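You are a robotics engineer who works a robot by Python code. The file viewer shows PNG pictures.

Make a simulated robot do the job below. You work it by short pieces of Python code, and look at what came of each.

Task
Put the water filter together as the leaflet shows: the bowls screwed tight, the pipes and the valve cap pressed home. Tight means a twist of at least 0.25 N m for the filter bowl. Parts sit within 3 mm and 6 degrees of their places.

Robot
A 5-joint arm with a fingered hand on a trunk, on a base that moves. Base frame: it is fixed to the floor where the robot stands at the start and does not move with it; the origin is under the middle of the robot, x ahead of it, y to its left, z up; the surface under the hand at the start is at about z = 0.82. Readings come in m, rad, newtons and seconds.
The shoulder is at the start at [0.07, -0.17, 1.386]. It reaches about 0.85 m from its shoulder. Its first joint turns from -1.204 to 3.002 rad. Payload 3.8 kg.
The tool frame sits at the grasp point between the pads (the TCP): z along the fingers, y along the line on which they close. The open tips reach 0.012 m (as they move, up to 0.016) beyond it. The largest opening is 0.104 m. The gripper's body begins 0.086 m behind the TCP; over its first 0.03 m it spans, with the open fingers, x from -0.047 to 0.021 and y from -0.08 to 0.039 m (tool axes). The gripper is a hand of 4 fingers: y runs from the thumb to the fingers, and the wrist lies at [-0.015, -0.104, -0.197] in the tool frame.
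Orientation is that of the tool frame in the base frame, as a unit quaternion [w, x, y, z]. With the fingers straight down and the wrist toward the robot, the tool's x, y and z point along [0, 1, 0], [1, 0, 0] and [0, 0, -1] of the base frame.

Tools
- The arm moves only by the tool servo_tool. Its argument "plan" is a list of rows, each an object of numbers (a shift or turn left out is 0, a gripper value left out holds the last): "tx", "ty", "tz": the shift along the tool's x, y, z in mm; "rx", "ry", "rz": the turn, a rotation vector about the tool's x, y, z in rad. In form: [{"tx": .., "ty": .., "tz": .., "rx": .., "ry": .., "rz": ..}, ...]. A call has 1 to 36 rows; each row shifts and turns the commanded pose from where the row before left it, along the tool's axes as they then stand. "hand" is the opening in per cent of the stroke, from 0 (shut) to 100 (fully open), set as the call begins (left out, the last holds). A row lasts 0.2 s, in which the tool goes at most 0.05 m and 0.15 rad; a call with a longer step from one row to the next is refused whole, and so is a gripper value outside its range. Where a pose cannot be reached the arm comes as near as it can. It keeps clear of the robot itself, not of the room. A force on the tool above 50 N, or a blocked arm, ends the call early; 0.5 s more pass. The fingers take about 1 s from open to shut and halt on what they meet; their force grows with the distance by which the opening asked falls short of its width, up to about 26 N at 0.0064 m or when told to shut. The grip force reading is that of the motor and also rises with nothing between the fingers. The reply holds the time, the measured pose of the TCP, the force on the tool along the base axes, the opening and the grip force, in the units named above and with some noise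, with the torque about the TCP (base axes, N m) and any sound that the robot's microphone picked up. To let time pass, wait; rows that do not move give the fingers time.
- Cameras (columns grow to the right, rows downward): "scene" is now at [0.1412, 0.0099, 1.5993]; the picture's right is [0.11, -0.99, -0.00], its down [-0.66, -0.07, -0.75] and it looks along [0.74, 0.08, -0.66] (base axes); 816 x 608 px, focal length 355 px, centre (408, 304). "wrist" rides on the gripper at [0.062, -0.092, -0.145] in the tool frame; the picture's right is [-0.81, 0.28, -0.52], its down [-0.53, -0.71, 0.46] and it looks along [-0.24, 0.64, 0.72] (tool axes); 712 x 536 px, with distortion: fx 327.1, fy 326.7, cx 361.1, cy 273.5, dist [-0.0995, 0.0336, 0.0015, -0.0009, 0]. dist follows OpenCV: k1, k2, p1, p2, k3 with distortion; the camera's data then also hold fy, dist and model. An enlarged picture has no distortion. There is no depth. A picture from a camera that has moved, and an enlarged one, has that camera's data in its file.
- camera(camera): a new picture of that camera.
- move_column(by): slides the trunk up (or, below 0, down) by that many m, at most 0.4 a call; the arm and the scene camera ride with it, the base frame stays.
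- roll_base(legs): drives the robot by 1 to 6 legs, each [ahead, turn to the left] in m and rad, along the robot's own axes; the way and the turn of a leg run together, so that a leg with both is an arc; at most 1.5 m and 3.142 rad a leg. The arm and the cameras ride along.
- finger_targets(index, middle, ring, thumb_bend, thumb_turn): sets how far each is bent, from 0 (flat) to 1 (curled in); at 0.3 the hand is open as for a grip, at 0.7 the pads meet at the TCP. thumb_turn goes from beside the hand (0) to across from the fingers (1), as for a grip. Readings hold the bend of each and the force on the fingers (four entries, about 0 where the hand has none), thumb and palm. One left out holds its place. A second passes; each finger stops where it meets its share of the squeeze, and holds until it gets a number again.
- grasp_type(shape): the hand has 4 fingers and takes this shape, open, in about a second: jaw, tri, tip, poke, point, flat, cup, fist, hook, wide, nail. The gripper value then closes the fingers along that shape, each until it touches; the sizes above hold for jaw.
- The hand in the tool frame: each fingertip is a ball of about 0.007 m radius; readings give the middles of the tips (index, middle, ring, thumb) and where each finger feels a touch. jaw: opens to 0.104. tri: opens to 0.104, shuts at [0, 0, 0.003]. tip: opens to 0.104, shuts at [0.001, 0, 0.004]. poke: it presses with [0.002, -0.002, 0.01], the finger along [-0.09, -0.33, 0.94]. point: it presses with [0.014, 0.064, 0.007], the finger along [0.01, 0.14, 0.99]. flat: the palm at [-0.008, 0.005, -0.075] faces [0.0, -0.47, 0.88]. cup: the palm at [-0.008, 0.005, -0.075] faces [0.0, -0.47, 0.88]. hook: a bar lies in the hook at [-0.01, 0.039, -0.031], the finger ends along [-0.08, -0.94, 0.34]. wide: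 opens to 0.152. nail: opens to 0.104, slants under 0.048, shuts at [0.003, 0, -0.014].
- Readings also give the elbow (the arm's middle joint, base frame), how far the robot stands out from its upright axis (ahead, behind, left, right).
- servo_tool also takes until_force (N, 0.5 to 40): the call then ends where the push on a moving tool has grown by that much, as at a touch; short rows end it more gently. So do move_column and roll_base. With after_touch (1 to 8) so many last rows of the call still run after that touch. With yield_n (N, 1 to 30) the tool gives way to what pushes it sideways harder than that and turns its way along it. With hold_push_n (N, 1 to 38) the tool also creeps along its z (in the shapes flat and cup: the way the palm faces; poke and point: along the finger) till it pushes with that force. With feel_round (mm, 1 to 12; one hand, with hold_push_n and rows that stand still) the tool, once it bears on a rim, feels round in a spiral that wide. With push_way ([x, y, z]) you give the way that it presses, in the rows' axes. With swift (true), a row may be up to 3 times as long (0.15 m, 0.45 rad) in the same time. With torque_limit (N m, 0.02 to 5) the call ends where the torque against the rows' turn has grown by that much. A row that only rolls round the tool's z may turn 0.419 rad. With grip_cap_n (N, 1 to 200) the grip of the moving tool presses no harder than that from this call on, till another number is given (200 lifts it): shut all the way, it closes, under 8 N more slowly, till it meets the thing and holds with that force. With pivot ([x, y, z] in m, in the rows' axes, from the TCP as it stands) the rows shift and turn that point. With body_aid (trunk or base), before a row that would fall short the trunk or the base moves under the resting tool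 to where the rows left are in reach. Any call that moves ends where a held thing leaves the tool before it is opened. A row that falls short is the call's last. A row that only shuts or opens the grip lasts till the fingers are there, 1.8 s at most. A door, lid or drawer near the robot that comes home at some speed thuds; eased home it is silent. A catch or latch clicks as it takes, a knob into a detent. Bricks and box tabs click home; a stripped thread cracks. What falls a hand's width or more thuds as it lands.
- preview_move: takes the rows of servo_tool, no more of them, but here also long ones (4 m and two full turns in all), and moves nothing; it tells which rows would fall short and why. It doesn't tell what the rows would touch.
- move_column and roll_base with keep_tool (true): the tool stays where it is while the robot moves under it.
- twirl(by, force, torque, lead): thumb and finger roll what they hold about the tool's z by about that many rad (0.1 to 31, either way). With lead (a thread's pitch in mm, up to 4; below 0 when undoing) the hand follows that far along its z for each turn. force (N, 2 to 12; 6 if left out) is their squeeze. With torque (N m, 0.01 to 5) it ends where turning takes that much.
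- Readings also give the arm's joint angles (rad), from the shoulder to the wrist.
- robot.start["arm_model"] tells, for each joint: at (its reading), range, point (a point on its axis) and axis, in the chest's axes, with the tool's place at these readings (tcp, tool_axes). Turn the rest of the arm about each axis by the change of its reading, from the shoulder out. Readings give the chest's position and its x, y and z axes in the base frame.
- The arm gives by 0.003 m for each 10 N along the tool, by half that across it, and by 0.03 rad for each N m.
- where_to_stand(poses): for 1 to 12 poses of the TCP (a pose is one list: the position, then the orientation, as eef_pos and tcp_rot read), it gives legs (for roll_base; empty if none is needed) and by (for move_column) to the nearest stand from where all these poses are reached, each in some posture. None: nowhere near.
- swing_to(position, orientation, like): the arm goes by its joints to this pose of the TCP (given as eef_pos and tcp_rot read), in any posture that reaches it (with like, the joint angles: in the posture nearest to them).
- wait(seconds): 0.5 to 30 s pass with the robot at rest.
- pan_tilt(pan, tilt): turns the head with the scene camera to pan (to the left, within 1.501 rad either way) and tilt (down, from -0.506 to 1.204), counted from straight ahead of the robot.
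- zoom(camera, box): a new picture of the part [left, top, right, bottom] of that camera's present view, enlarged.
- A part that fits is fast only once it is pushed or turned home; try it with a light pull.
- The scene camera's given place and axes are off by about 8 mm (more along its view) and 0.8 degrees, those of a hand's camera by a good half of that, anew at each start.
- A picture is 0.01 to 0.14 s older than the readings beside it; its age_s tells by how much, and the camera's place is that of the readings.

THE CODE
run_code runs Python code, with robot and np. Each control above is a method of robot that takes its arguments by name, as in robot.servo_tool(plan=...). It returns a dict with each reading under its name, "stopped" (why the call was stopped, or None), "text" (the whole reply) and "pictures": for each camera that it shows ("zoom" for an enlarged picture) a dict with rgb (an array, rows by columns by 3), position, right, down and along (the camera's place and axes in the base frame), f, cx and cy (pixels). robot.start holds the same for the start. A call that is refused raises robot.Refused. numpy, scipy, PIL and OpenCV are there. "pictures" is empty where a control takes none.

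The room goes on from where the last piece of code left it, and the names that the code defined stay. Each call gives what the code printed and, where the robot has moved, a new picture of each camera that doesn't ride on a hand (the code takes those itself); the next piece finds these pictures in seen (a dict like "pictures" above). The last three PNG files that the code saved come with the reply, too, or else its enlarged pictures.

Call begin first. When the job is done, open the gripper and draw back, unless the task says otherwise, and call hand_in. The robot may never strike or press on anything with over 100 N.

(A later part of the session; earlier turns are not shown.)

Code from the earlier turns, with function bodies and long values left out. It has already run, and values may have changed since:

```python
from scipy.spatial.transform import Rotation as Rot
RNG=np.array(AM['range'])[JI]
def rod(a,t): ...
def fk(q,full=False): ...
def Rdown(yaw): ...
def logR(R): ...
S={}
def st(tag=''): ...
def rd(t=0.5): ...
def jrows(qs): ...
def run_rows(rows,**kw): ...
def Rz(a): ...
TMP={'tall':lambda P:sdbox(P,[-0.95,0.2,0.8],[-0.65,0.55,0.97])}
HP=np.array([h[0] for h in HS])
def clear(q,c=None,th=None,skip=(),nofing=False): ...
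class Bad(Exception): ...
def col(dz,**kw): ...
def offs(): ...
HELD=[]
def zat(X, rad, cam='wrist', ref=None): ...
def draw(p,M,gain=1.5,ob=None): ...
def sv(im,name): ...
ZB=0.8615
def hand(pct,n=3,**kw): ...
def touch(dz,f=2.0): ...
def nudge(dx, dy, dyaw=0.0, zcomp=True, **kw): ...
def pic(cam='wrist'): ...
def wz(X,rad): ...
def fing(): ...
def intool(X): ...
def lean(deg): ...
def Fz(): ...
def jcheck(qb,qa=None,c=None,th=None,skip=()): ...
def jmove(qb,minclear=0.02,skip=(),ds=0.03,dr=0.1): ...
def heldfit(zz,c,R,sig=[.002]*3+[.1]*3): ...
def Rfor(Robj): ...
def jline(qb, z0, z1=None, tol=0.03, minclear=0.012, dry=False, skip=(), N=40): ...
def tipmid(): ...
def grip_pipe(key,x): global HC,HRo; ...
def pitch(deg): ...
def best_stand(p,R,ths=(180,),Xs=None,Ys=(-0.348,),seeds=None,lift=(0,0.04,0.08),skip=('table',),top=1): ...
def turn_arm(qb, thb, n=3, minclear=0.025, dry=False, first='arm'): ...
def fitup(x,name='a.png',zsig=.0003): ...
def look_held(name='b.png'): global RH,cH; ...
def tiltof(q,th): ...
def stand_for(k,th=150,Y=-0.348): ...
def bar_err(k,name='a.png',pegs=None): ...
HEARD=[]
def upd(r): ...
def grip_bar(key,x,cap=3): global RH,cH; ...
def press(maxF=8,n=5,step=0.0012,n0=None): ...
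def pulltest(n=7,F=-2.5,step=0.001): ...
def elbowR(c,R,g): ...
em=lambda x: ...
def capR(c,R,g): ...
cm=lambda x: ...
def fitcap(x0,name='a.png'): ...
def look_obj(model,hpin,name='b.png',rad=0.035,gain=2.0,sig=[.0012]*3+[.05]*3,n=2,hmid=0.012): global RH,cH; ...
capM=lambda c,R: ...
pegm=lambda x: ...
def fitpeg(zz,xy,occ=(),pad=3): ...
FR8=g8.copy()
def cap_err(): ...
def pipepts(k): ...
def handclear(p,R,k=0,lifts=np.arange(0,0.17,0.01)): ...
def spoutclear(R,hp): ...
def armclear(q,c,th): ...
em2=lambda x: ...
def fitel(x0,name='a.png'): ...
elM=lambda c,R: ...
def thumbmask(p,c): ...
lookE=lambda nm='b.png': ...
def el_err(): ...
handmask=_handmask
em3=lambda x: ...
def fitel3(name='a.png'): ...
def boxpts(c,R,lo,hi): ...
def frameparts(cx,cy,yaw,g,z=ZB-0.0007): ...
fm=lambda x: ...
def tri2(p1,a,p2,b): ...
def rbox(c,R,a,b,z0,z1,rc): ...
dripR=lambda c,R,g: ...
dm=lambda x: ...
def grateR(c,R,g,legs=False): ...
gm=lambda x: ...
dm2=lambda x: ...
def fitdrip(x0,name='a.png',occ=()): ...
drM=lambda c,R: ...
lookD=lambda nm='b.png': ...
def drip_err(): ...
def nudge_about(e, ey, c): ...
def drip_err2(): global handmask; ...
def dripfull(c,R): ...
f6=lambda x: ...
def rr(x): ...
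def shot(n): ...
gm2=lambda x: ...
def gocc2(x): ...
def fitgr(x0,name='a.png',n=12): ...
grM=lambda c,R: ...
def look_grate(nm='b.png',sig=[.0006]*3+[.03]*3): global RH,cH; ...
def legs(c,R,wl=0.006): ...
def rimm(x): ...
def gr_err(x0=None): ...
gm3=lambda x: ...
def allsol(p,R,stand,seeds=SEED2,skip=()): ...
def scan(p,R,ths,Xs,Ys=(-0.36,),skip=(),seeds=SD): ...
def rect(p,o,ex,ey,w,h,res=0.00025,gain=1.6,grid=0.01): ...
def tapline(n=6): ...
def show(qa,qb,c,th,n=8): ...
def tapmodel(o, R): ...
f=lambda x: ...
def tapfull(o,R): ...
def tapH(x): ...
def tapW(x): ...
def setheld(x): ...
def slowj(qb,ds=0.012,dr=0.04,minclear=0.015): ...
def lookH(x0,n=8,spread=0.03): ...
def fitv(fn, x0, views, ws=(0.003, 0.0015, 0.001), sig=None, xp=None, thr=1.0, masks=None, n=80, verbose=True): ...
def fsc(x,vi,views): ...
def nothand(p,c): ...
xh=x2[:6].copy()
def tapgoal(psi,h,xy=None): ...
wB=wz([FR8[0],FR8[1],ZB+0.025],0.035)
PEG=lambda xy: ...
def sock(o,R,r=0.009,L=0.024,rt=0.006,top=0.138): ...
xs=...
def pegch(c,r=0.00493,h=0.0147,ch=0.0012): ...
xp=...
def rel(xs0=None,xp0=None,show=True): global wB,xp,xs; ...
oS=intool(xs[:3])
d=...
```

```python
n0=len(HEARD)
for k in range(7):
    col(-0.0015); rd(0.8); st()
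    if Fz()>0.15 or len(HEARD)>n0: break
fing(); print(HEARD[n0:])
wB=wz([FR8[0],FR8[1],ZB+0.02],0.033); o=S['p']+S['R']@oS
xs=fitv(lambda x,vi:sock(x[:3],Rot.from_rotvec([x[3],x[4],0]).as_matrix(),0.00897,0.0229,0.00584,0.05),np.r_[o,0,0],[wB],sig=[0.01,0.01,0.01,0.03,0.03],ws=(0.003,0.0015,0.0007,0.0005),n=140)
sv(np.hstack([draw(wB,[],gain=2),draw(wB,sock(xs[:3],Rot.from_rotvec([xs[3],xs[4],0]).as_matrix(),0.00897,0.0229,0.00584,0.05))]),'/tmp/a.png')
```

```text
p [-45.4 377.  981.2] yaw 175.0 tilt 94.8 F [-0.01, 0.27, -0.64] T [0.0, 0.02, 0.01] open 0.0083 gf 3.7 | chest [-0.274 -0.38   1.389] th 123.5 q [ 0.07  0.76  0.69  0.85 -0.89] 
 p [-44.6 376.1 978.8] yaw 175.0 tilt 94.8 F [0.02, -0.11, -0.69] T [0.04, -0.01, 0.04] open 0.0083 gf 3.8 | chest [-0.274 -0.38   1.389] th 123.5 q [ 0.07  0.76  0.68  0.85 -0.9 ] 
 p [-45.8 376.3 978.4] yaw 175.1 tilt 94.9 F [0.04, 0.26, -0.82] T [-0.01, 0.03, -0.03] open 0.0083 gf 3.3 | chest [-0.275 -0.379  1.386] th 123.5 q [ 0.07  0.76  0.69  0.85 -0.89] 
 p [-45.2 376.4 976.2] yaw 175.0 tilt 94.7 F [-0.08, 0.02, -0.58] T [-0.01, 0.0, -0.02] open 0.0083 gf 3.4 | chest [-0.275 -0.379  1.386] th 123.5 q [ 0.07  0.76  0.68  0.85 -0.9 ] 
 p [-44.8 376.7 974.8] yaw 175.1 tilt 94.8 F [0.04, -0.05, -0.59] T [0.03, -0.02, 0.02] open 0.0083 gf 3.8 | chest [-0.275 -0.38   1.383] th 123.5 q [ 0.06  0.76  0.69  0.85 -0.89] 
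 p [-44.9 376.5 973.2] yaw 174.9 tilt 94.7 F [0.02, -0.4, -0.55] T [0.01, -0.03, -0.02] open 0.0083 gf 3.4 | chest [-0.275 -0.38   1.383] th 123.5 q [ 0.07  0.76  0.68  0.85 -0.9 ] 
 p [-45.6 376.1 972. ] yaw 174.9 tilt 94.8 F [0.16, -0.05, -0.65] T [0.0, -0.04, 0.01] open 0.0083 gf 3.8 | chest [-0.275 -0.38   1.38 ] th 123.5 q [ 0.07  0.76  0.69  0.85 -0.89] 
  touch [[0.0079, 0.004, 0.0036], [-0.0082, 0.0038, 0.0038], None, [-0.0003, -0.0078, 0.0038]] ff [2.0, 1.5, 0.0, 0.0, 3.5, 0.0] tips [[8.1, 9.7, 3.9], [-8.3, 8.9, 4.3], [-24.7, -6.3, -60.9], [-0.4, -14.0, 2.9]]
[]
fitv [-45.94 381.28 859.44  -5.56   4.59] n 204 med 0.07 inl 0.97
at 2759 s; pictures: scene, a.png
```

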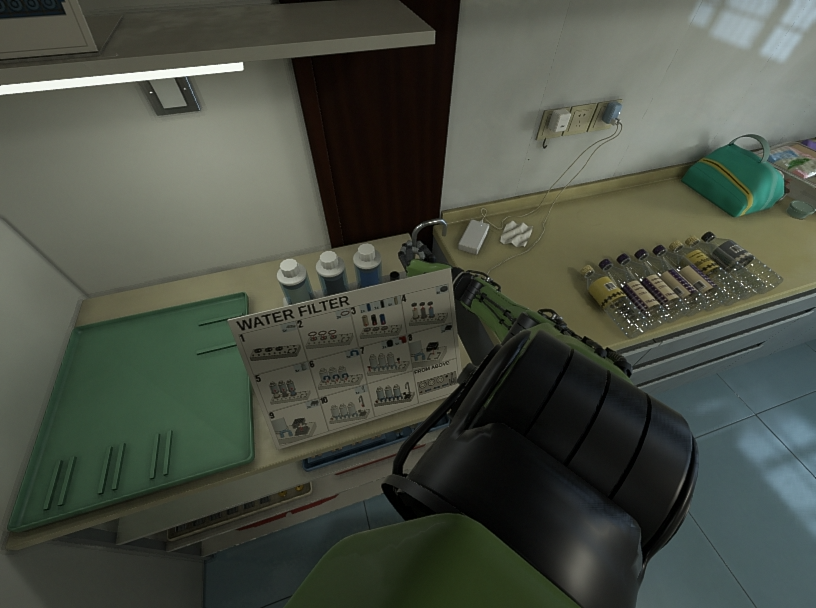

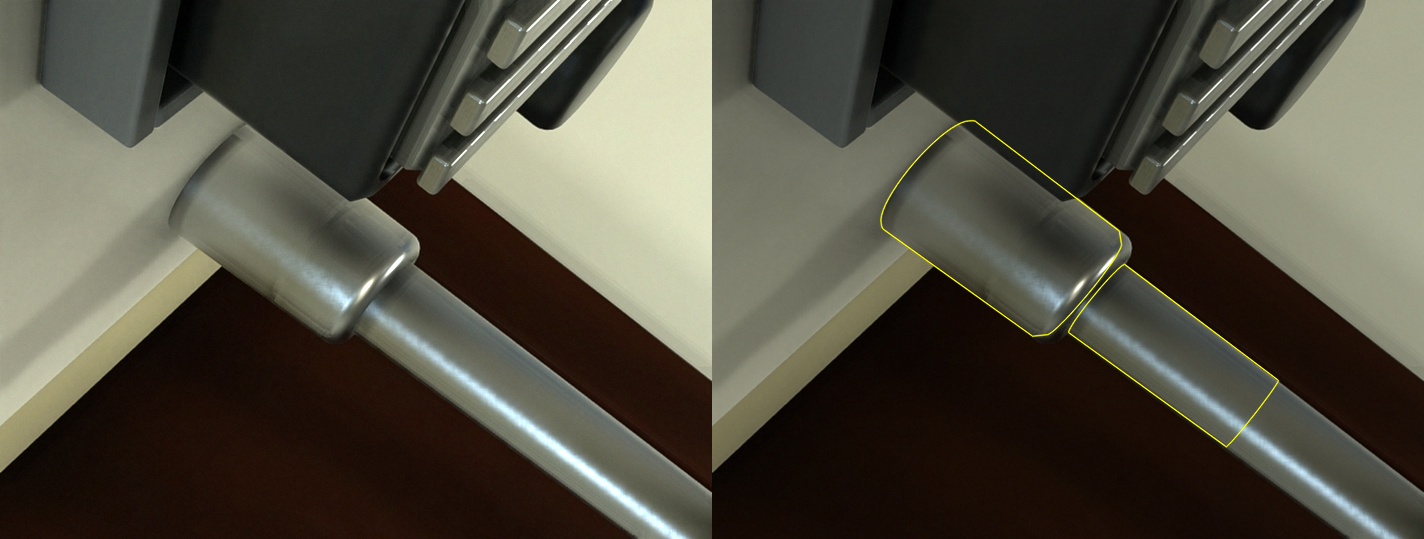

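```python
col(-0.0005); rd(); st()
wa0=wz(S['p']+S['R']@[0.025,-0.025,0],0.10)
hand(15,5,grip_cap_n=2); rd(1); st(); fing(); print(HEARD[n0:])
wa=wz(S['p']+S['R']@[0.025,-0.025,0],0.10)
sv(np.clip(np.hstack([wa0['rgb'],wa['rgb']])*1.6,0,255).astype(np.uint8),'/tmp/a.png')
scp=pic('scene'); s3=zat([FR8[0]+0.02,FR8[1],0.99],0.08,'scene',scp); sv(draw(s3,tapfull(*tapW(xh))),'/tmp/c.png')
```

```text
p [-45.6 376.1 972. ] yaw 174.9 tilt 94.8 F [0.43, 0.11, -0.04] T [0.0, -0.04, -0.06] open 0.0083 gf 4.1 | chest [-0.275 -0.38   1.38 ] th 123.5 q [ 0.07  0.76  0.69  0.85 -0.89] 
 p [-45.5 376.  972.1] yaw 174.9 tilt 94.8 F [-0.19, 0.01, -0.06] T [0.02, -0.01, -0.01] open 0.0133 gf 0.1 | chest [-0.275 -0.38   1.38 ] th 123.5 q [ 0.07  0.76  0.69  0.85 -0.89] 
  touch None ff [0.0, 0.1, 0.0, 0.0, 0.1, 0.1] tips [[9.2, 13.4, 5.1], [-7.5, 13.0, 3.7], [-24.7, -6.3, -60.9], [-0.5, -17.4, 2.9]]
[]
at 2763 s; pictures: scene, a.png, c.png
```

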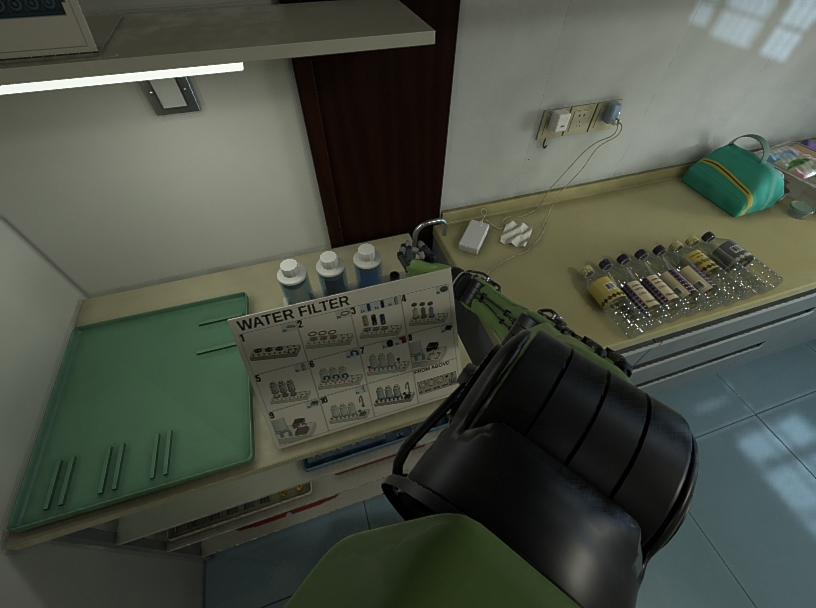

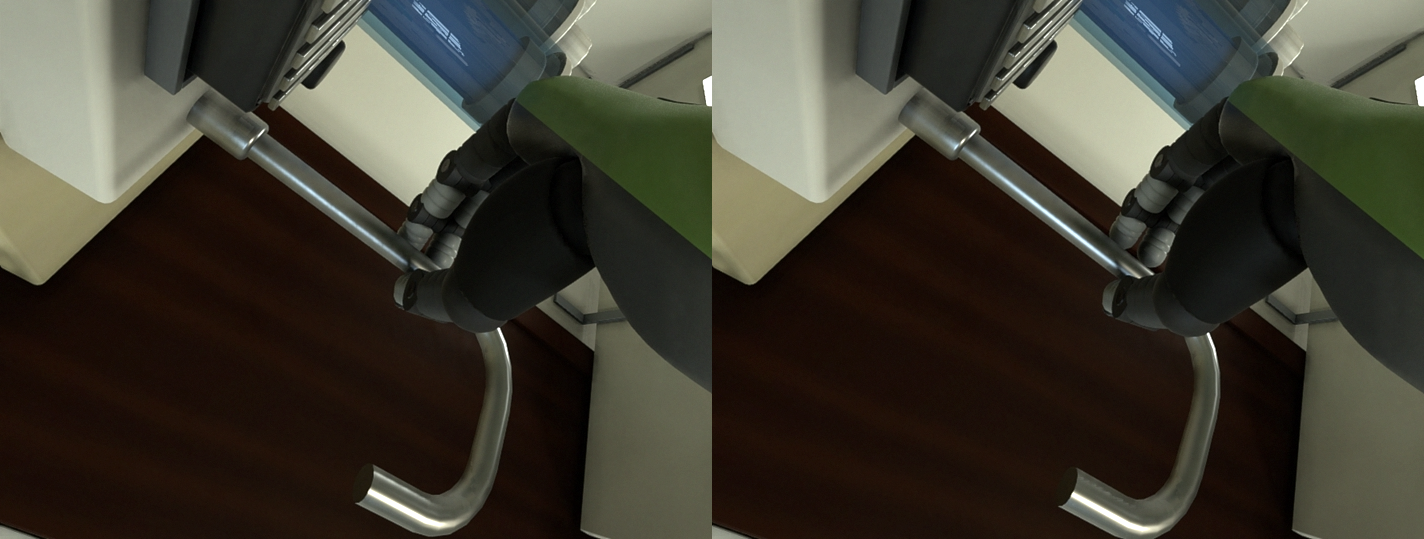

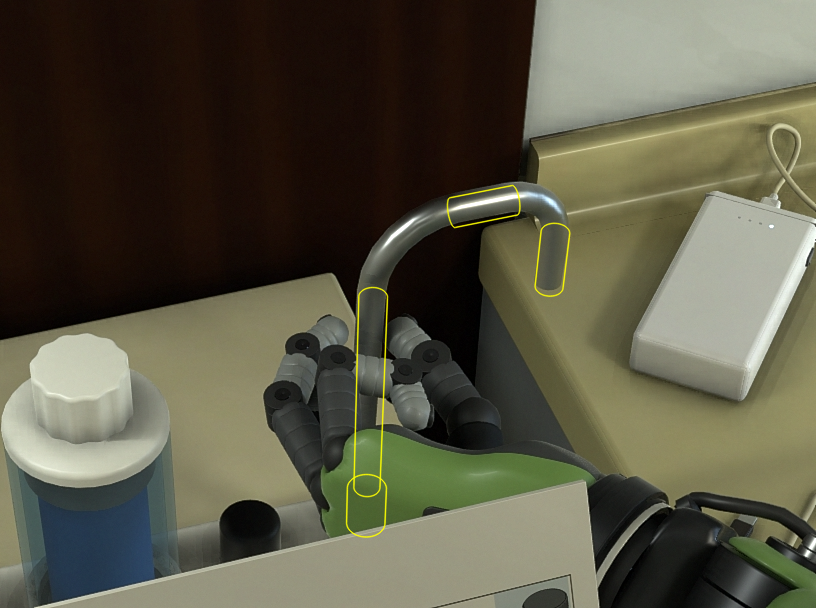

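```python
hand(34,4); rd(1); st(); fing()
HELD[:]=[]
P8=np.array([-0.0454,0.3795,ZB]); TPSI=[-0.5]
def tappts(psi,n=14):
    L=tapline(n); M=np.vstack([L,(L[1:]+L[:-1])/2,[[0,0.005],[0,0.015]]]); a=np.radians(psi)
    return P8+np.c_[M[:,0]*np.cos(a),M[:,0]*np.sin(a),M[:,1]]
TMP['tap']=lambda P:np.linalg.norm(P[:,None]-tappts(TPSI[0])[None],axis=2).min(1)-0.0062
def ik_pos(p,Rp,q0,c=None,th=None,W=(1,1,1),it=40,off=None):
    c=S['c'] if c is None else np.array(c); th=S['th'] if th is None else th; q=np.array(q0,float); Rw=Rz(th); W=np.array(W,float); off=offs() if off is None else off
    for k in range(it):
        pp,R,pts,axs=fk(q,True); e=np.r_[np.array(p)-off-(Rw@pp+c),0.003*W*logR(Rp@(Rw@R).T)]
        J=np.vstack([Rw@np.cross(axs,pp-pts).T,0.003*W[:,None]*(Rw@axs.T)])
        dq=np.linalg.solve(J.T@J+1e-9*np.eye(5),J.T@e); m=np.abs(dq).max()
        if m<1e-6: break
        q=np.clip(q+dq*min(1,0.2/m),RNG[:,0],RNG[:,1])
    pp,R=fk(q); return q,np.linalg.norm(np.array(p)-off-(Rw@pp+c)),Rw@R
def ang(R): 
    z=R[:,2]; return np.round([np.degrees(np.arctan2(z[1],z[0]))-90,np.degrees(np.arccos(-z[2])),np.degrees(np.arcsin(R[2,1]))],1)
print(np.round(HP[:16],3))
print(clear(S['q']))
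Rp=Rdown(np.radians(195))@lean(85)
for cz in (1.30,1.34,1.38,1.41):
    print('chest',cz); q=S['q']
    for psi in (0,-20,-45,-70,-90):
        a=np.radians(psi); leg=P8+[0.08*np.cos(a),0.08*np.sin(a),0.139]; TPSI[0]=psi
        q,e,R=ik_pos(leg+Rp[:,2]*0.012,Rp,q,c=[*S['c'][:2],cz],W=(1.5,1.5,1))
        print('  ',psi,q.round(2),'%.4f'%e,ang(R),clear(q,[*S['c'][:2],cz],skip=('tap',)),clear(q,[*S['c'][:2],cz]))
TPSI[0]=-0.5
```

```text
p [-45.5 376.  972.1] yaw 174.9 tilt 94.8 F [0.14, 0.06, 0.06] T [-0.01, 0.02, 0.0] open 0.035 gf 0.1 | chest [-0.275 -0.38   1.38 ] th 123.5 q [ 0.07  0.76  0.69  0.85 -0.89] 
  touch None ff [0.0, 0.0, 0.1, 0.0, 0.0, 0.0] tips [[9.0, 25.2, 3.9], [-7.8, 23.5, 4.5], [-24.9, -6.6, -55.8], [0.4, -25.3, 2.9]]
[[ 0.009  0.025  0.004]
 [ 0.009  0.029 -0.017]
 [ 0.008  0.033 -0.039]
 [ 0.008  0.036 -0.06 ]
 [-0.008  0.024  0.004]
 [-0.009  0.028 -0.017]
 [-0.011  0.032 -0.038]
 [-0.012  0.036 -0.06 ]
 [-0.025 -0.007 -0.056]
 [-0.027  0.006 -0.057]
 [-0.03   0.018 -0.059]
 [-0.032  0.03  -0.06 ]
 [ 0.    -0.025  0.003]
 [ 0.    -0.031 -0.018]
 [ 0.    -0.038 -0.039]
 [ 0.    -0.044 -0.06 ]]
(0.0045, 'counter', 28)
chest 1.3
   0 [-0.12  1.11  0.81  0.88 -0.42] 0.0000 [ 2.5 85.3 -0.2] (0.0299, 'counter', 28) (0.0112, 'tap', 5)
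   -20 [-0.18  1.14  0.79  1.04 -0.41] 0.0000 [ 9.9 84.9 -0.2] (0.031, 'counter', 28) (0.0128, 'tap', 12)
   -45 [-0.25  1.16  0.81  1.17 -0.42] 0.0000 [18.1 85.1  0.2] (0.0298, 'counter', 28) (0.0115, 'tap', 5)
   -70 [-0.29  1.16  0.89  1.21 -0.44] 0.0000 [24.  85.4  0.5] (0.0283, 'counter', 28) (0.0103, 'tap', 5)
   -90 [-0.31  1.17  0.98  1.16 -0.45] 0.0000 [26.2 85.5  0.6] (0.028, 'counter', 28) (0.0099, 'tap', 5)
chest 1.34
   0 [-0.07  1.01  0.77  0.82 -0.51] 0.0000 [-3.  85.7 -0. ] (0.0285, 'counter', 28) (0.0104, 'tap', 12)
   -20 [-0.15  1.05  0.78  0.95 -0.49] 0.0000 [ 4.2 85.  -0.3] (0.0309, 'counter', 28) (0.0118, 'tap', 12)
   -45 [-0.23  1.07  0.82  1.07 -0.49] 0.0000 [12.2 84.9 -0.1] (0.0308, 'counter', 28) (0.0127, 'tap', 5)
   -70 [-0.28  1.08  0.91  1.09 -0.5 ] 0.0000 [17.9 85.1  0.1] (0.0299, 'counter', 28) (0.0115, 'tap', 5)
   -90 [-0.31  1.08  1.    1.04 -0.52] 0.0000 [19.8 85.1  0.2] (0.0297, 'counter', 28) (0.0111, 'tap', 5)
chest 1.38
   0 [ 0.01  0.91  0.68  0.78 -0.61] 0.0000 [-8.6 85.8  0. ] (0.0281, 'counter', 28) (0.0093, 'tap', 12)
   -20 [-0.09  0.95  0.73  0.88 -0.58] 0.0000 [-1.8 85.1 -0.3] (0.0305, 'counter', 28) (0.0107, 'tap', 12)
   -45 [-0.19  0.97  0.79  0.98 -0.57] 0.0000 [ 6.  84.9 -0.3] (0.0312, 'counter', 28) (0.0121, 'tap', 12)
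   -70 [-0.25  0.98  0.9   0.99 -0.58] 0.0000 [11.3 85.  -0.1] (0.0307, 'counter', 28) (0.0128, 'tap', 5)
   -90 [-0.28  0.97  0.99  0.93 -0.59] 0.0000 [13. 85. -0.] (0.0304, 'counter', 28) (0.0125, 'tap', 5)
chest 1.41
   0 [ 0.08  0.84  0.59  0.76 -0.68] 0.0000 [-13.   85.4  -0.3] (0.0299, 'counter', 28) (0.0085, 'tap', 12)
   -20 [-0.03  0.88  0.66  0.85 -0.65] 0.0000 [-6.4 85.1 -0.4] (0.0309, 'counter', 28) (0.0098, 'tap', 12)
   -45 [-0.14  0.9   0.75  0.93 -0.63] 0.0000 [ 1.1 84.9 -0.3] (0.0312, 'counter', 28) (0.0112, 'tap', 12)
   -70 [-0.21  0.9   0.86  0.93 -0.64] 0.0000 [ 6.3 85.  -0.1] (0.0306, 'counter', 28) (0.0122, 'tap', 12)
   -90 [-0.23  0.89  0.95  0.88 -0.66] 0.0000 [ 7.9 85.1  0. ] (0.027, 'leaf', 25) (0.0125, 'tap', 12)
at 2765 s; pictures: scene
```

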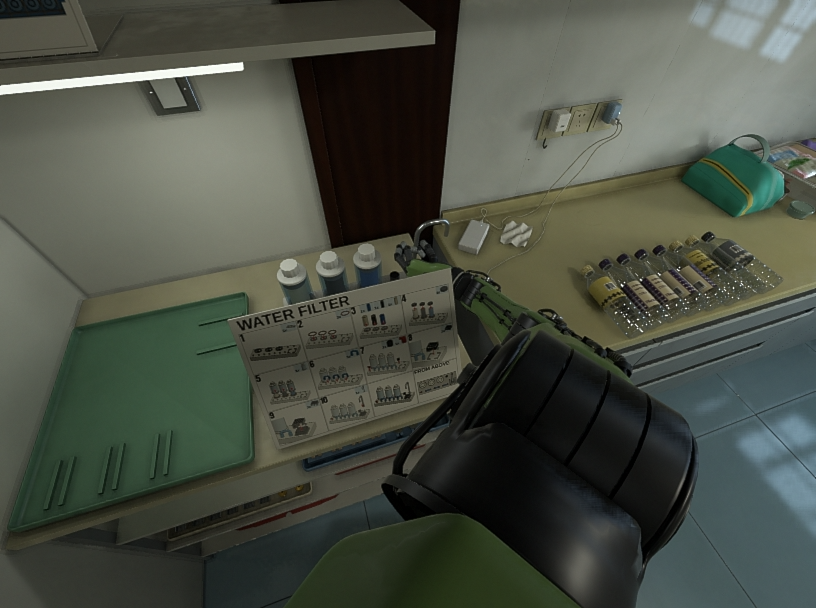

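```python
def ppath(pts,Rps,ds=0.004,W=(1.5,1.5,1),skip=()):
    qs=[S['q']]; p0=S['p']; Ra=S['R']; off=offs(); worst=(9,)
    for p1,R1 in zip(pts,Rps):
        p1=np.array(p1); w=Rot.from_matrix(R1@Ra.T).as_rotvec(); n=int(max(1,np.ceil(np.linalg.norm(p1-p0)/ds),np.linalg.norm(w)/0.02))
        for k in range(1,n+1):
            q,e,R=ik_pos(p0+(p1-p0)*k/n,Rot.from_rotvec(w*k/n).as_matrix()@Ra,qs[-1],W=W,off=off)
            if e>0.0005 or np.abs(q-qs[-1]).max()>0.2: raise Bad('ik %s %s'%(e,q))
            qs.append(q); worst=min(worst,clear(q,skip=skip),key=lambda b:b[0])
        p0=p1;Ra=R1
    return qs,worst,ang(R)
Rp=Rdown(np.radians(180))@lean(85)
qs,wst,an=ppath([[-0.0455,0.372,0.992],[-0.044,0.342,1.0]],[Rdown(np.radians(175))@lean(88),Rp]); print(len(qs),wst,an)
print([clear(q) for q in qs[::2]])
```

```text
15 (0.0035, 'counter', 28) [ 6.2 84.7 -0.1]
[(0.0045, 'counter', 28), (0.0041, 'counter', 28), (0.0093, 'tap', 4), (0.0095, 'tap', 4), (0.0115, 'tap', 4), (0.0157, 'tap', 4), (0.0214, 'tap', 4), (0.0266, 'tap', 12)]
at 2765 s; pictures: none, as the robot has not moved
```

```python
col(0.01); 
qs,wst,an=ppath([[-0.0455,0.372,0.995],[-0.044,0.342,1.0]],[Rdown(np.radians(175))@lean(88),Rp]); print(len(qs),wst,an)
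r=run_rows(jrows(qs)); rd(); st(); fing()
wa=wz(P8+[0.04,0,0.10],0.11)
TAPW=lambda psi,o=None,tilt=(0,0): tapfull(P8 if o is None else o,Rot.from_rotvec([*tilt,0]).as_matrix()@Rz(np.radians(psi)))
sv(draw(wa,TAPW(-0.5)),'/tmp/a.png')
scp=pic('scene'); s3=zat([FR8[0]+0.02,FR8[1]-0.02,0.99],0.09,'scene',scp); sv(draw(s3,TAPW(-0.5)),'/tmp/c.png')
```

```text
15 (0.0063, 'counter', 28) [ 4.9 84.7 -0.1]
 p [ -43.9  340.6 1000.9] yaw -175.1 tilt 84.9 F [0.1, -0.37, -0.07] T [-0.03, 0.03, 0.02] open 0.035 gf 0.1 | chest [-0.275 -0.379  1.392] th 123.5 q [-0.18  0.92  0.96  0.79 -0.61] 
  touch None ff [0.0, 0.0, 0.0, 0.0, 0.0, 0.1] tips [[9.0, 25.2, 3.9], [-7.8, 23.5, 4.5], [-24.9, -6.6, -55.8], [0.4, -25.3, 2.9]]
at 2770 s; pictures: scene, a.png, c.png
```

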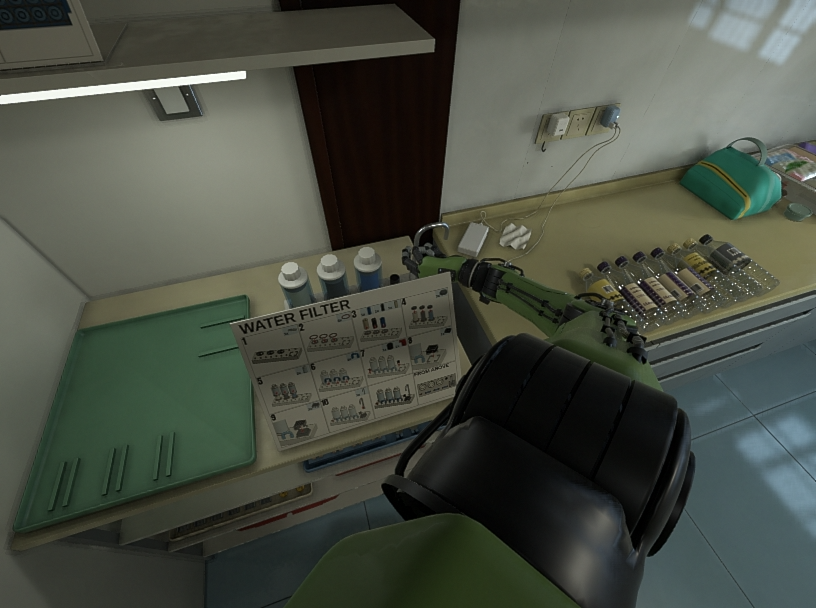

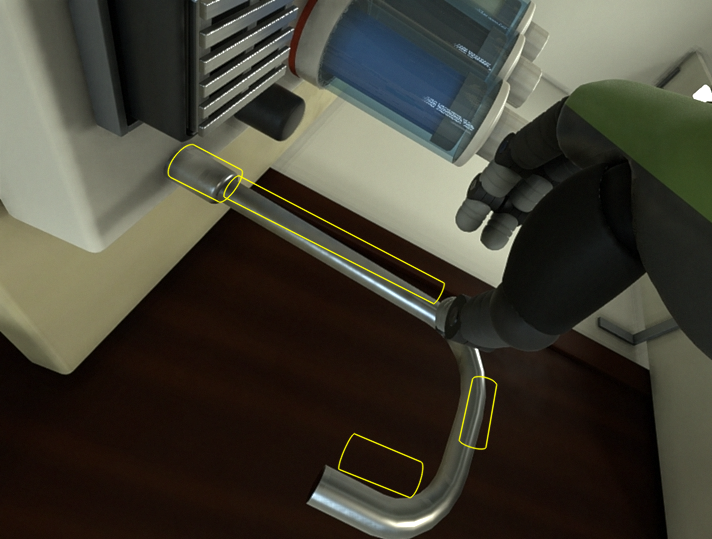

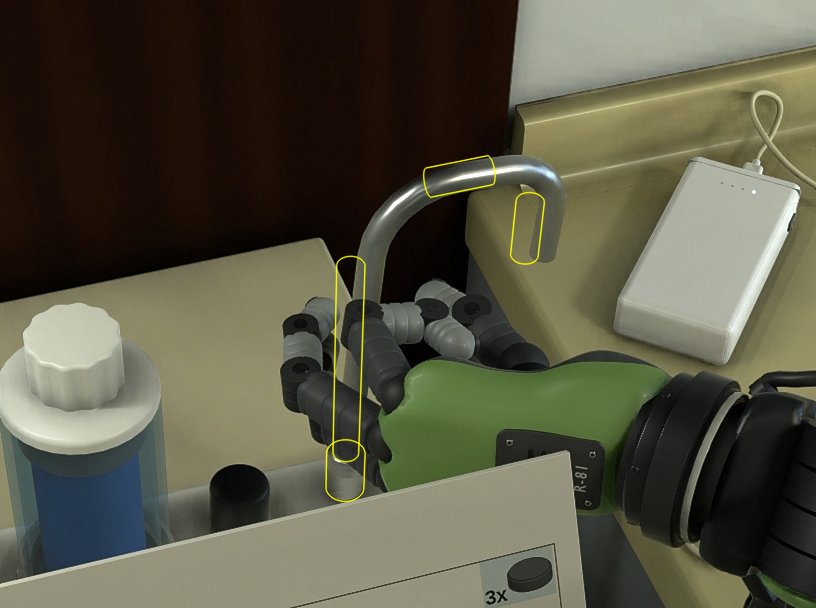

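```python
def tapG(x): # o(3), tilt x,y, psi
    return np.array(x[:3]),Rot.from_rotvec([x[3],x[4],0]).as_matrix()@Rz(x[5])
def measure(x0,wa,s3,ms=None,ws=(0.004,0.002,0.001),verbose=True):
    V=[wa,s3]
    def fn(x,vi):
        o,R=tapG(x)
        if vi==1: o=o+s3['right']*x[6]+s3['down']*x[7]
        return tapfull(o,R)
    x=fitv(fn,x0,V,sig=[0.002,0.002,0.002,0.1,0.1,0.3,0.003,0.003],xp=np.r_[P8+[0,0.001,-0.001],x0[3:6],0,0],masks=[handmask,ms],ws=ws,verbose=verbose)
    print('tilt x %.1f y %.1f psi %.1f'%tuple(np.degrees(x[3:6])))
    sv(draw(wa,fn(x,0)),'/tmp/a.png'); sv(draw(s3,fn(x,1)),'/tmp/c.png'); return x
xg=measure(np.r_[P8,0,0.085,0.1,0,0],wa,s3,lambda p,c:c[:,1]<290,ws=(0.006,0.004,0.002,0.001))
rd(0.5); wa2=wz(P8+[0.04,0,0.10],0.11)
sv(np.dstack([wa['rgb'][...,1],wa2['rgb'][...,1],wa2['rgb'][...,1]]),'/tmp/b.png')
```

```text
fitv [-43.8  378.42 861.45  -5.81  84.31  23.84  -0.86  -6.44] n 322 med 0.21 inl 0.71
tilt x -0.3 y 4.8 psi 1.4
at 2770 s; pictures: scene, a.png, c.png, b.png
```

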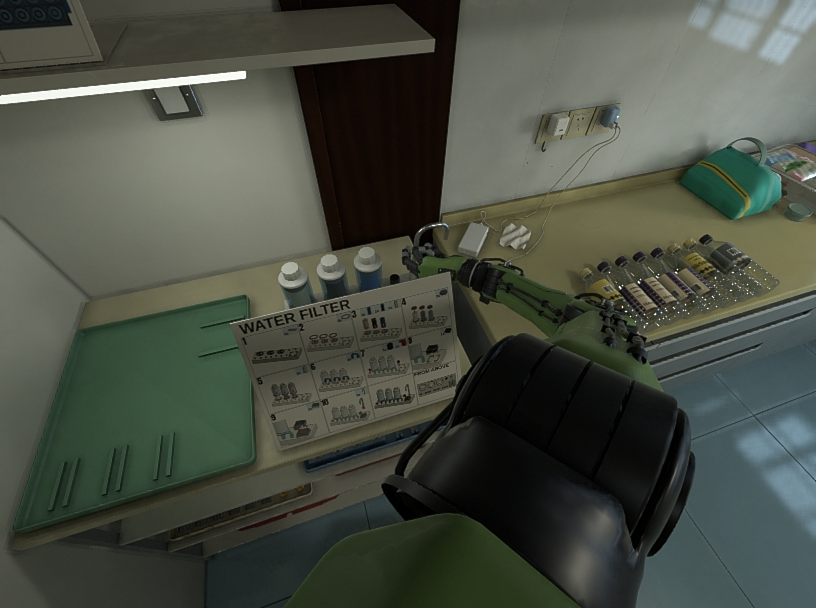

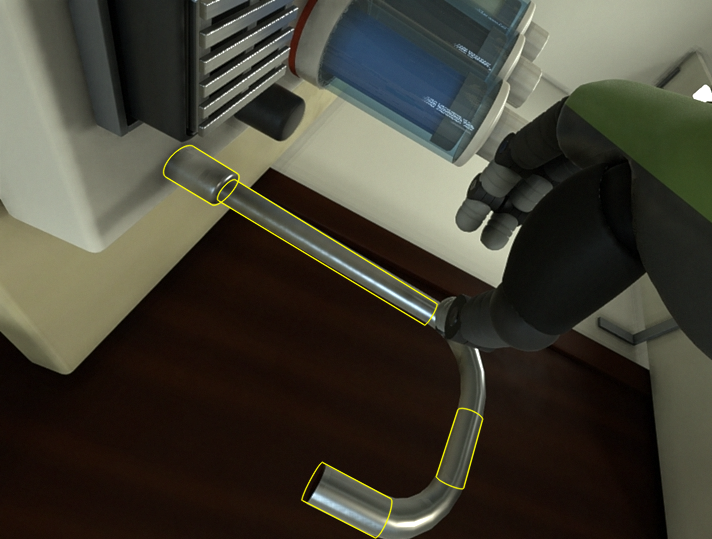

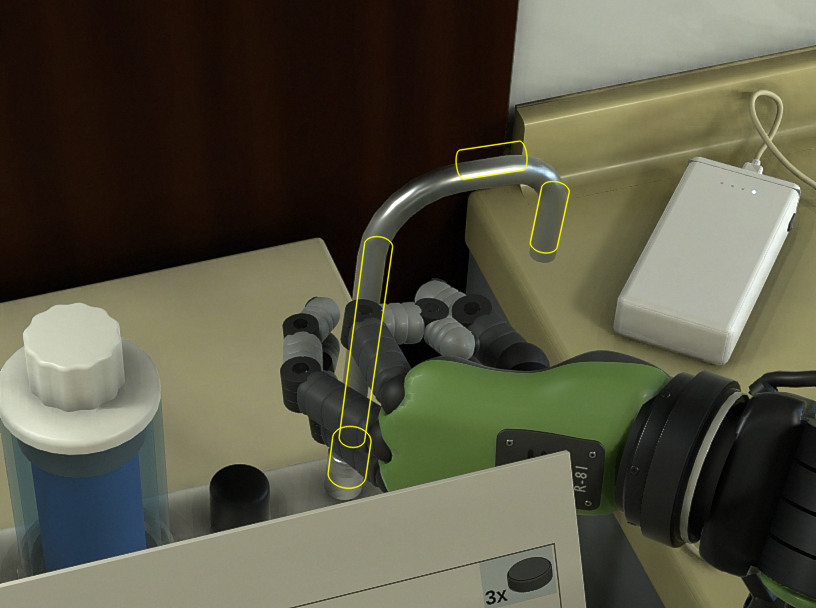

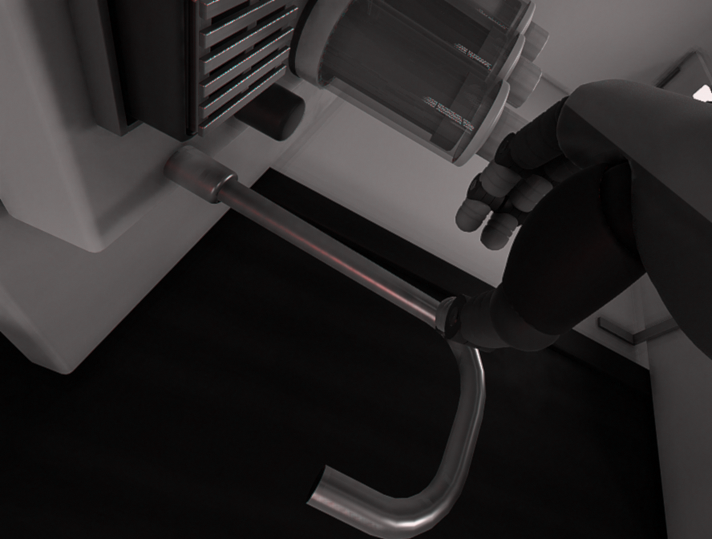

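```python
def tappts(psi,n=14):
    L=tapline(n); M=np.vstack([L,(L[1:]+L[:-1])/2,[[0,0.005],[0,0.015]]]); 
    return P8+np.c_[M[:,0],0*M[:,0],M[:,1]]@(Rz(np.radians(psi))@rod([0,1,0],np.radians(TTILT[0]))).T
TTILT=[4.8]; TPSI[0]=1.0
qs,wst,an=ppath([[0.0465,0.342,1.028]],[Rp],ds=0.008); print(len(qs),wst,an)
r=run_rows(jrows(qs)); col(0.994-S['p'][2]); rd(1); st()
wa=wz(P8+[0.04,0,0.10],0.11); scp=pic('scene'); s3=zat([FR8[0]+0.04,FR8[1]-0.02,0.99],0.09,'scene',scp)
xg=measure(np.r_[P8,0,0.085,0.02,0,0],wa,s3,lambda p,c:(c[:,1]<300)|(c[:,0]<330),ws=(0.003,0.002,0.001))
o,Rw=tapG(xg); leg=o+Rw@[0.08,0,0.139]; print(leg,intool(leg))
```

```text
13 (0.0182, 'tap', 12) [ 4.  85.1  0.2]
 p [ 47.1 344.8 994.8] yaw -176.1 tilt 85.0 F [0.12, 0.02, -0.2] T [-0.01, 0.0, -0.05] open 0.035 gf 0.1 | chest [-0.274 -0.38   1.356] th 123.5 q [-0.15  1.01  0.67  1.06 -0.51] 
fitv [-44.43 381.34 860.86   9.89  89.43  34.65  -1.2   -1.33] n 362 med 0.15 inl 0.81
tilt x 0.6 y 5.1 psi 2.0
[0.0476 0.3828 0.9922] [-0.0007 -0.0031  0.038 ]
at 2775 s; pictures: scene, a.png, c.png
```

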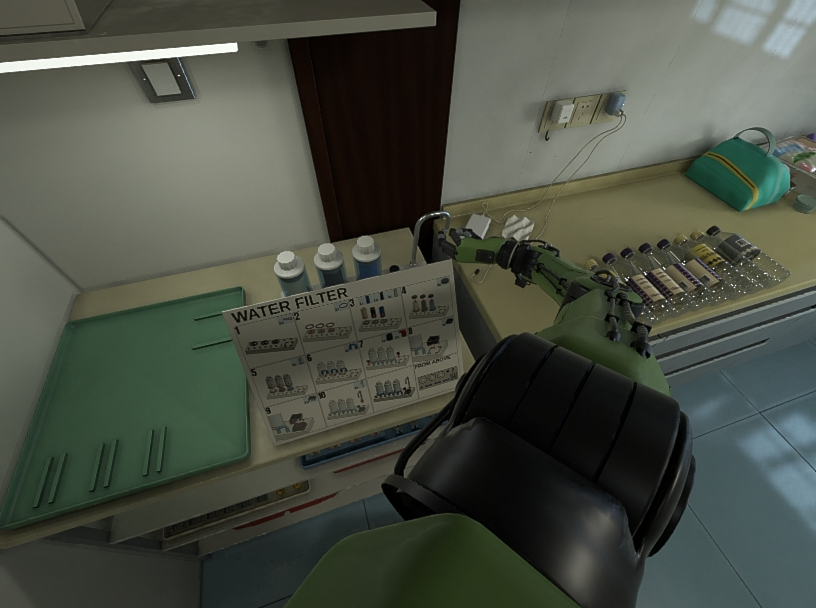

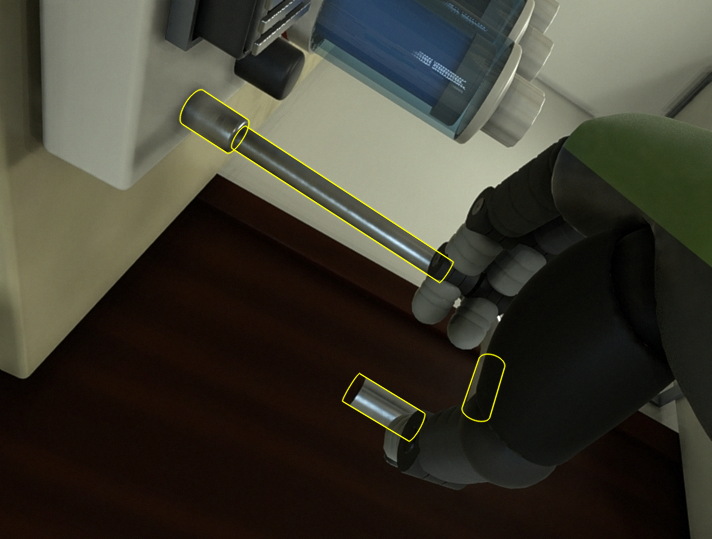

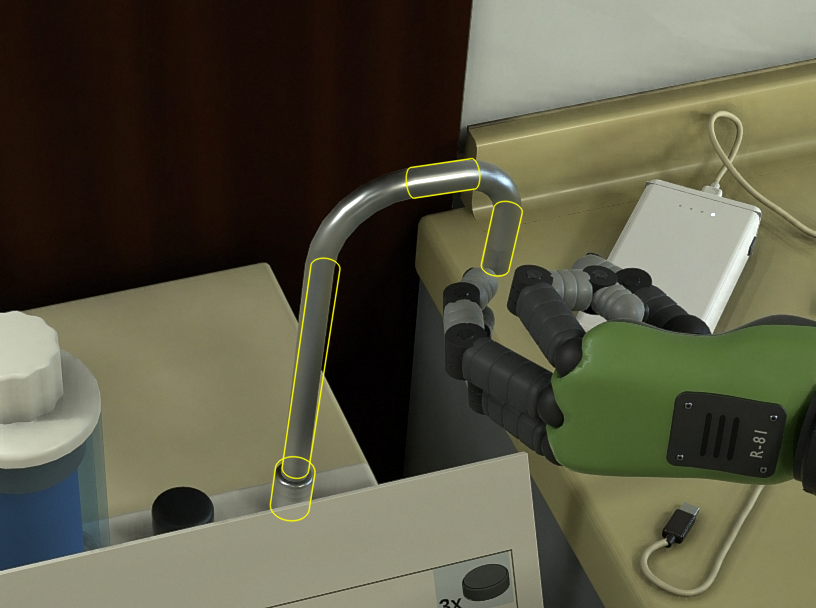

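```python
TPSI[0]=2.0; TTILT[0]=5.0
qs,wst,an=ppath([[0.0465,0.3945,0.9925]],[Rp],ds=0.005); print(len(qs),wst,an)
r=run_rows(jrows(qs),until_force=2.0); rd(); st(); print(intool(leg))
hand(16,3,grip_cap_n=1.5); hand(5,4); rd(); st(); fing()
wa=wz(P8+[0.05,0,0.11],0.10); scp=pic('scene'); s3=zat([FR8[0]+0.05,FR8[1]-0.02,0.99],0.08,'scene',scp)
sv(draw(wa,tapfull(*tapG(xg))),'/tmp/a.png'); sv(draw(s3,tapfull(*tapG(xg))),'/tmp/c.png')
```

```text
11 (0.0091, 'tap', 4) [-8.  85.3 -0. ]
 p [ 46.  394.2 991.5] yaw 171.9 tilt 85.6 F [0.05, 0.06, 0.34] T [-0.02, 0.0, -0.06] open 0.035 gf 0.0 | chest [-0.274 -0.38   1.356] th 123.5 q [-0.01  0.96  0.68  0.79 -0.56] 
[ 0.0002 -0.0032 -0.0111]
 p [ 46.1 394.1 991.6] yaw 171.9 tilt 85.6 F [0.0, 0.08, -0.23] T [0.04, -0.01, 0.0] open 0.0056 gf 0.0 | chest [-0.274 -0.38   1.356] th 123.5 q [-0.01  0.96  0.68  0.79 -0.56] 
  touch None ff [0.0, 0.0, 0.0, 0.0, 0.1, 0.0] tips [[8.6, 10.0, 3.8], [-7.9, 9.5, 3.8], [-24.9, -6.7, -54.9], [0.0, -10.4, 3.2]]
at 2781 s; pictures: scene, a.png, c.png
```

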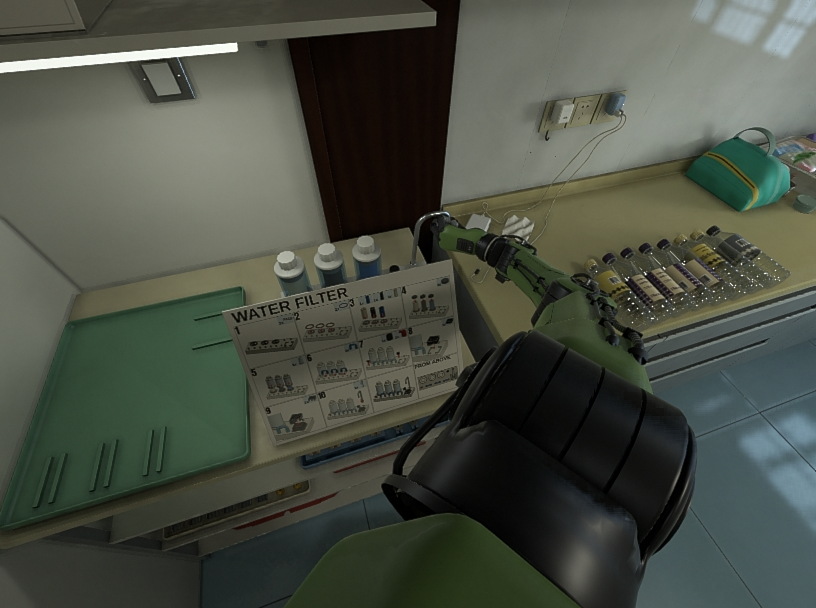

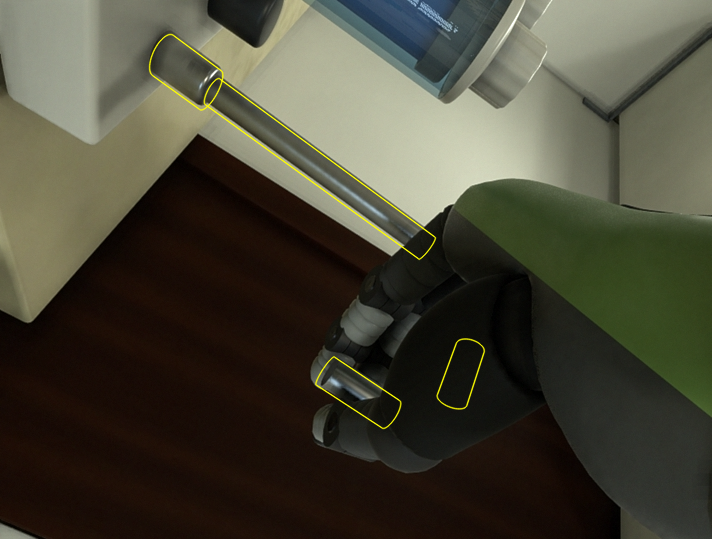

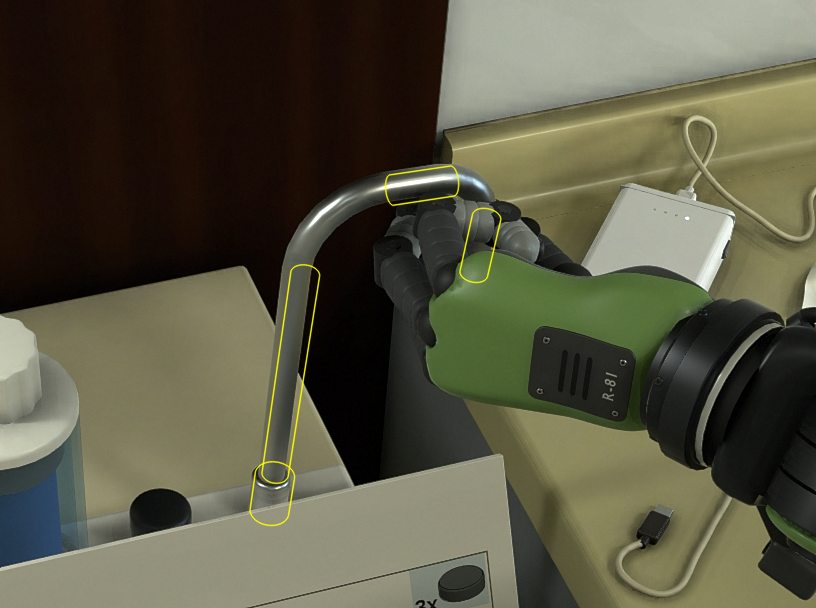

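```python
def crank(p0,p1,rad=0.088,dz=0.007,z=0.993,lim=1.2):
    pts=[]
    for a in np.radians(np.linspace(p0,p1,max(2,int(abs(p1-p0)/4)+1)))[1:]:
        pts.append(np.array([P8[0]+rad*np.cos(a),P8[1]+0.001+rad*np.sin(a),z])+dz*np.array([S['R'][0,2],S['R'][1,2],0]))
    qs,wst,an=ppath(pts,[Rp]*len(pts),ds=0.003,skip=('tap',))
    if wst[0]<0.012: raise Bad(str(wst))
    r=run_rows(jrows(qs)); rd(0.6); st(); fing(); F=np.array(S['r']['mean force'])
    return np.linalg.norm(F)<lim
cur=4
for nxt in (-4,-11,-18,-25):
    ok=crank(cur,nxt); cur=nxt
    if not ok: break
wa=wz(P8+[0.04,-0.02,0.10],0.11); scp=pic('scene'); s3=zat([FR8[0]+0.04,FR8[1]-0.03,0.99],0.08,'scene',scp)
xx=np.r_[P8,0,0,0]; M=tapfull(P8,Rz(np.radians(cur))@rod([0,1,0],0.07))
sv(draw(wa,M),'/tmp/a.png'); sv(draw(s3,M),'/tmp/c.png')
```

```text
p [ 43.8 380.3 994. ] yaw 175.5 tilt 85.0 F [0.11, -0.2, -0.09] T [0.02, 0.01, 0.0] open 0.0056 gf 0.1 | chest [-0.274 -0.38   1.356] th 123.5 q [-0.06  0.98  0.7   0.85 -0.54] 
  touch None ff [0.0, 0.1, 0.0, 0.0, 0.1, 0.0] tips [[8.6, 10.0, 3.8], [-7.9, 9.5, 3.8], [-24.9, -6.7, -54.9], [0.0, -10.4, 3.2]]
 p [ 42.2 370.2 991.3] yaw 177.8 tilt 85.0 F [-0.08, -0.02, -0.19] T [-0.01, -0.01, 0.0] open 0.0056 gf 0.0 | chest [-0.274 -0.38   1.356] th 123.5 q [-0.08  0.98  0.7   0.9  -0.53] 
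  touch None ff [0.0, 0.1, 0.0, 0.0, 0.1, 0.1] tips [[8.6, 10.0, 3.8], [-7.9, 9.5, 3.8], [-24.9, -6.7, -54.9], [0.0, -10.4, 3.2]]
 p [ 37.5 361.6 993.2] yaw -179.3 tilt 85.1 F [0.12, -0.48, -0.1] T [0.03, -0.01, -0.01] open 0.0056 gf 0.0 | chest [-0.274 -0.38   1.356] th 123.5 q [-0.12  1.    0.71  0.95 -0.53] 
  touch None ff [0.1, 0.0, 0.0, 0.0, 0.2, 0.0] tips [[8.6, 10.0, 3.8], [-7.9, 9.5, 3.8], [-24.9, -6.7, -54.9], [0.0, -10.4, 3.2]]
 p [ 33.9 348.9 993.8] yaw -176.3 tilt 85.1 F [-0.11, 0.21, -0.38] T [0.01, 0.01, 0.0] open 0.0053 gf 0.0 | chest [-0.274 -0.381  1.357] th 123.5 q [-0.15  1.01  0.72  1.   -0.52] 
  touch None ff [0.0, 0.0, 0.1, 0.0, 0.1, 0.1] tips [[8.6, 10.0, 3.8], [-7.9, 9.5, 3.8], [-24.9, -6.7, -54.9], [0.0, -10.9, 2.5]]
at 2790 s; pictures: scene, a.png, c.png
```

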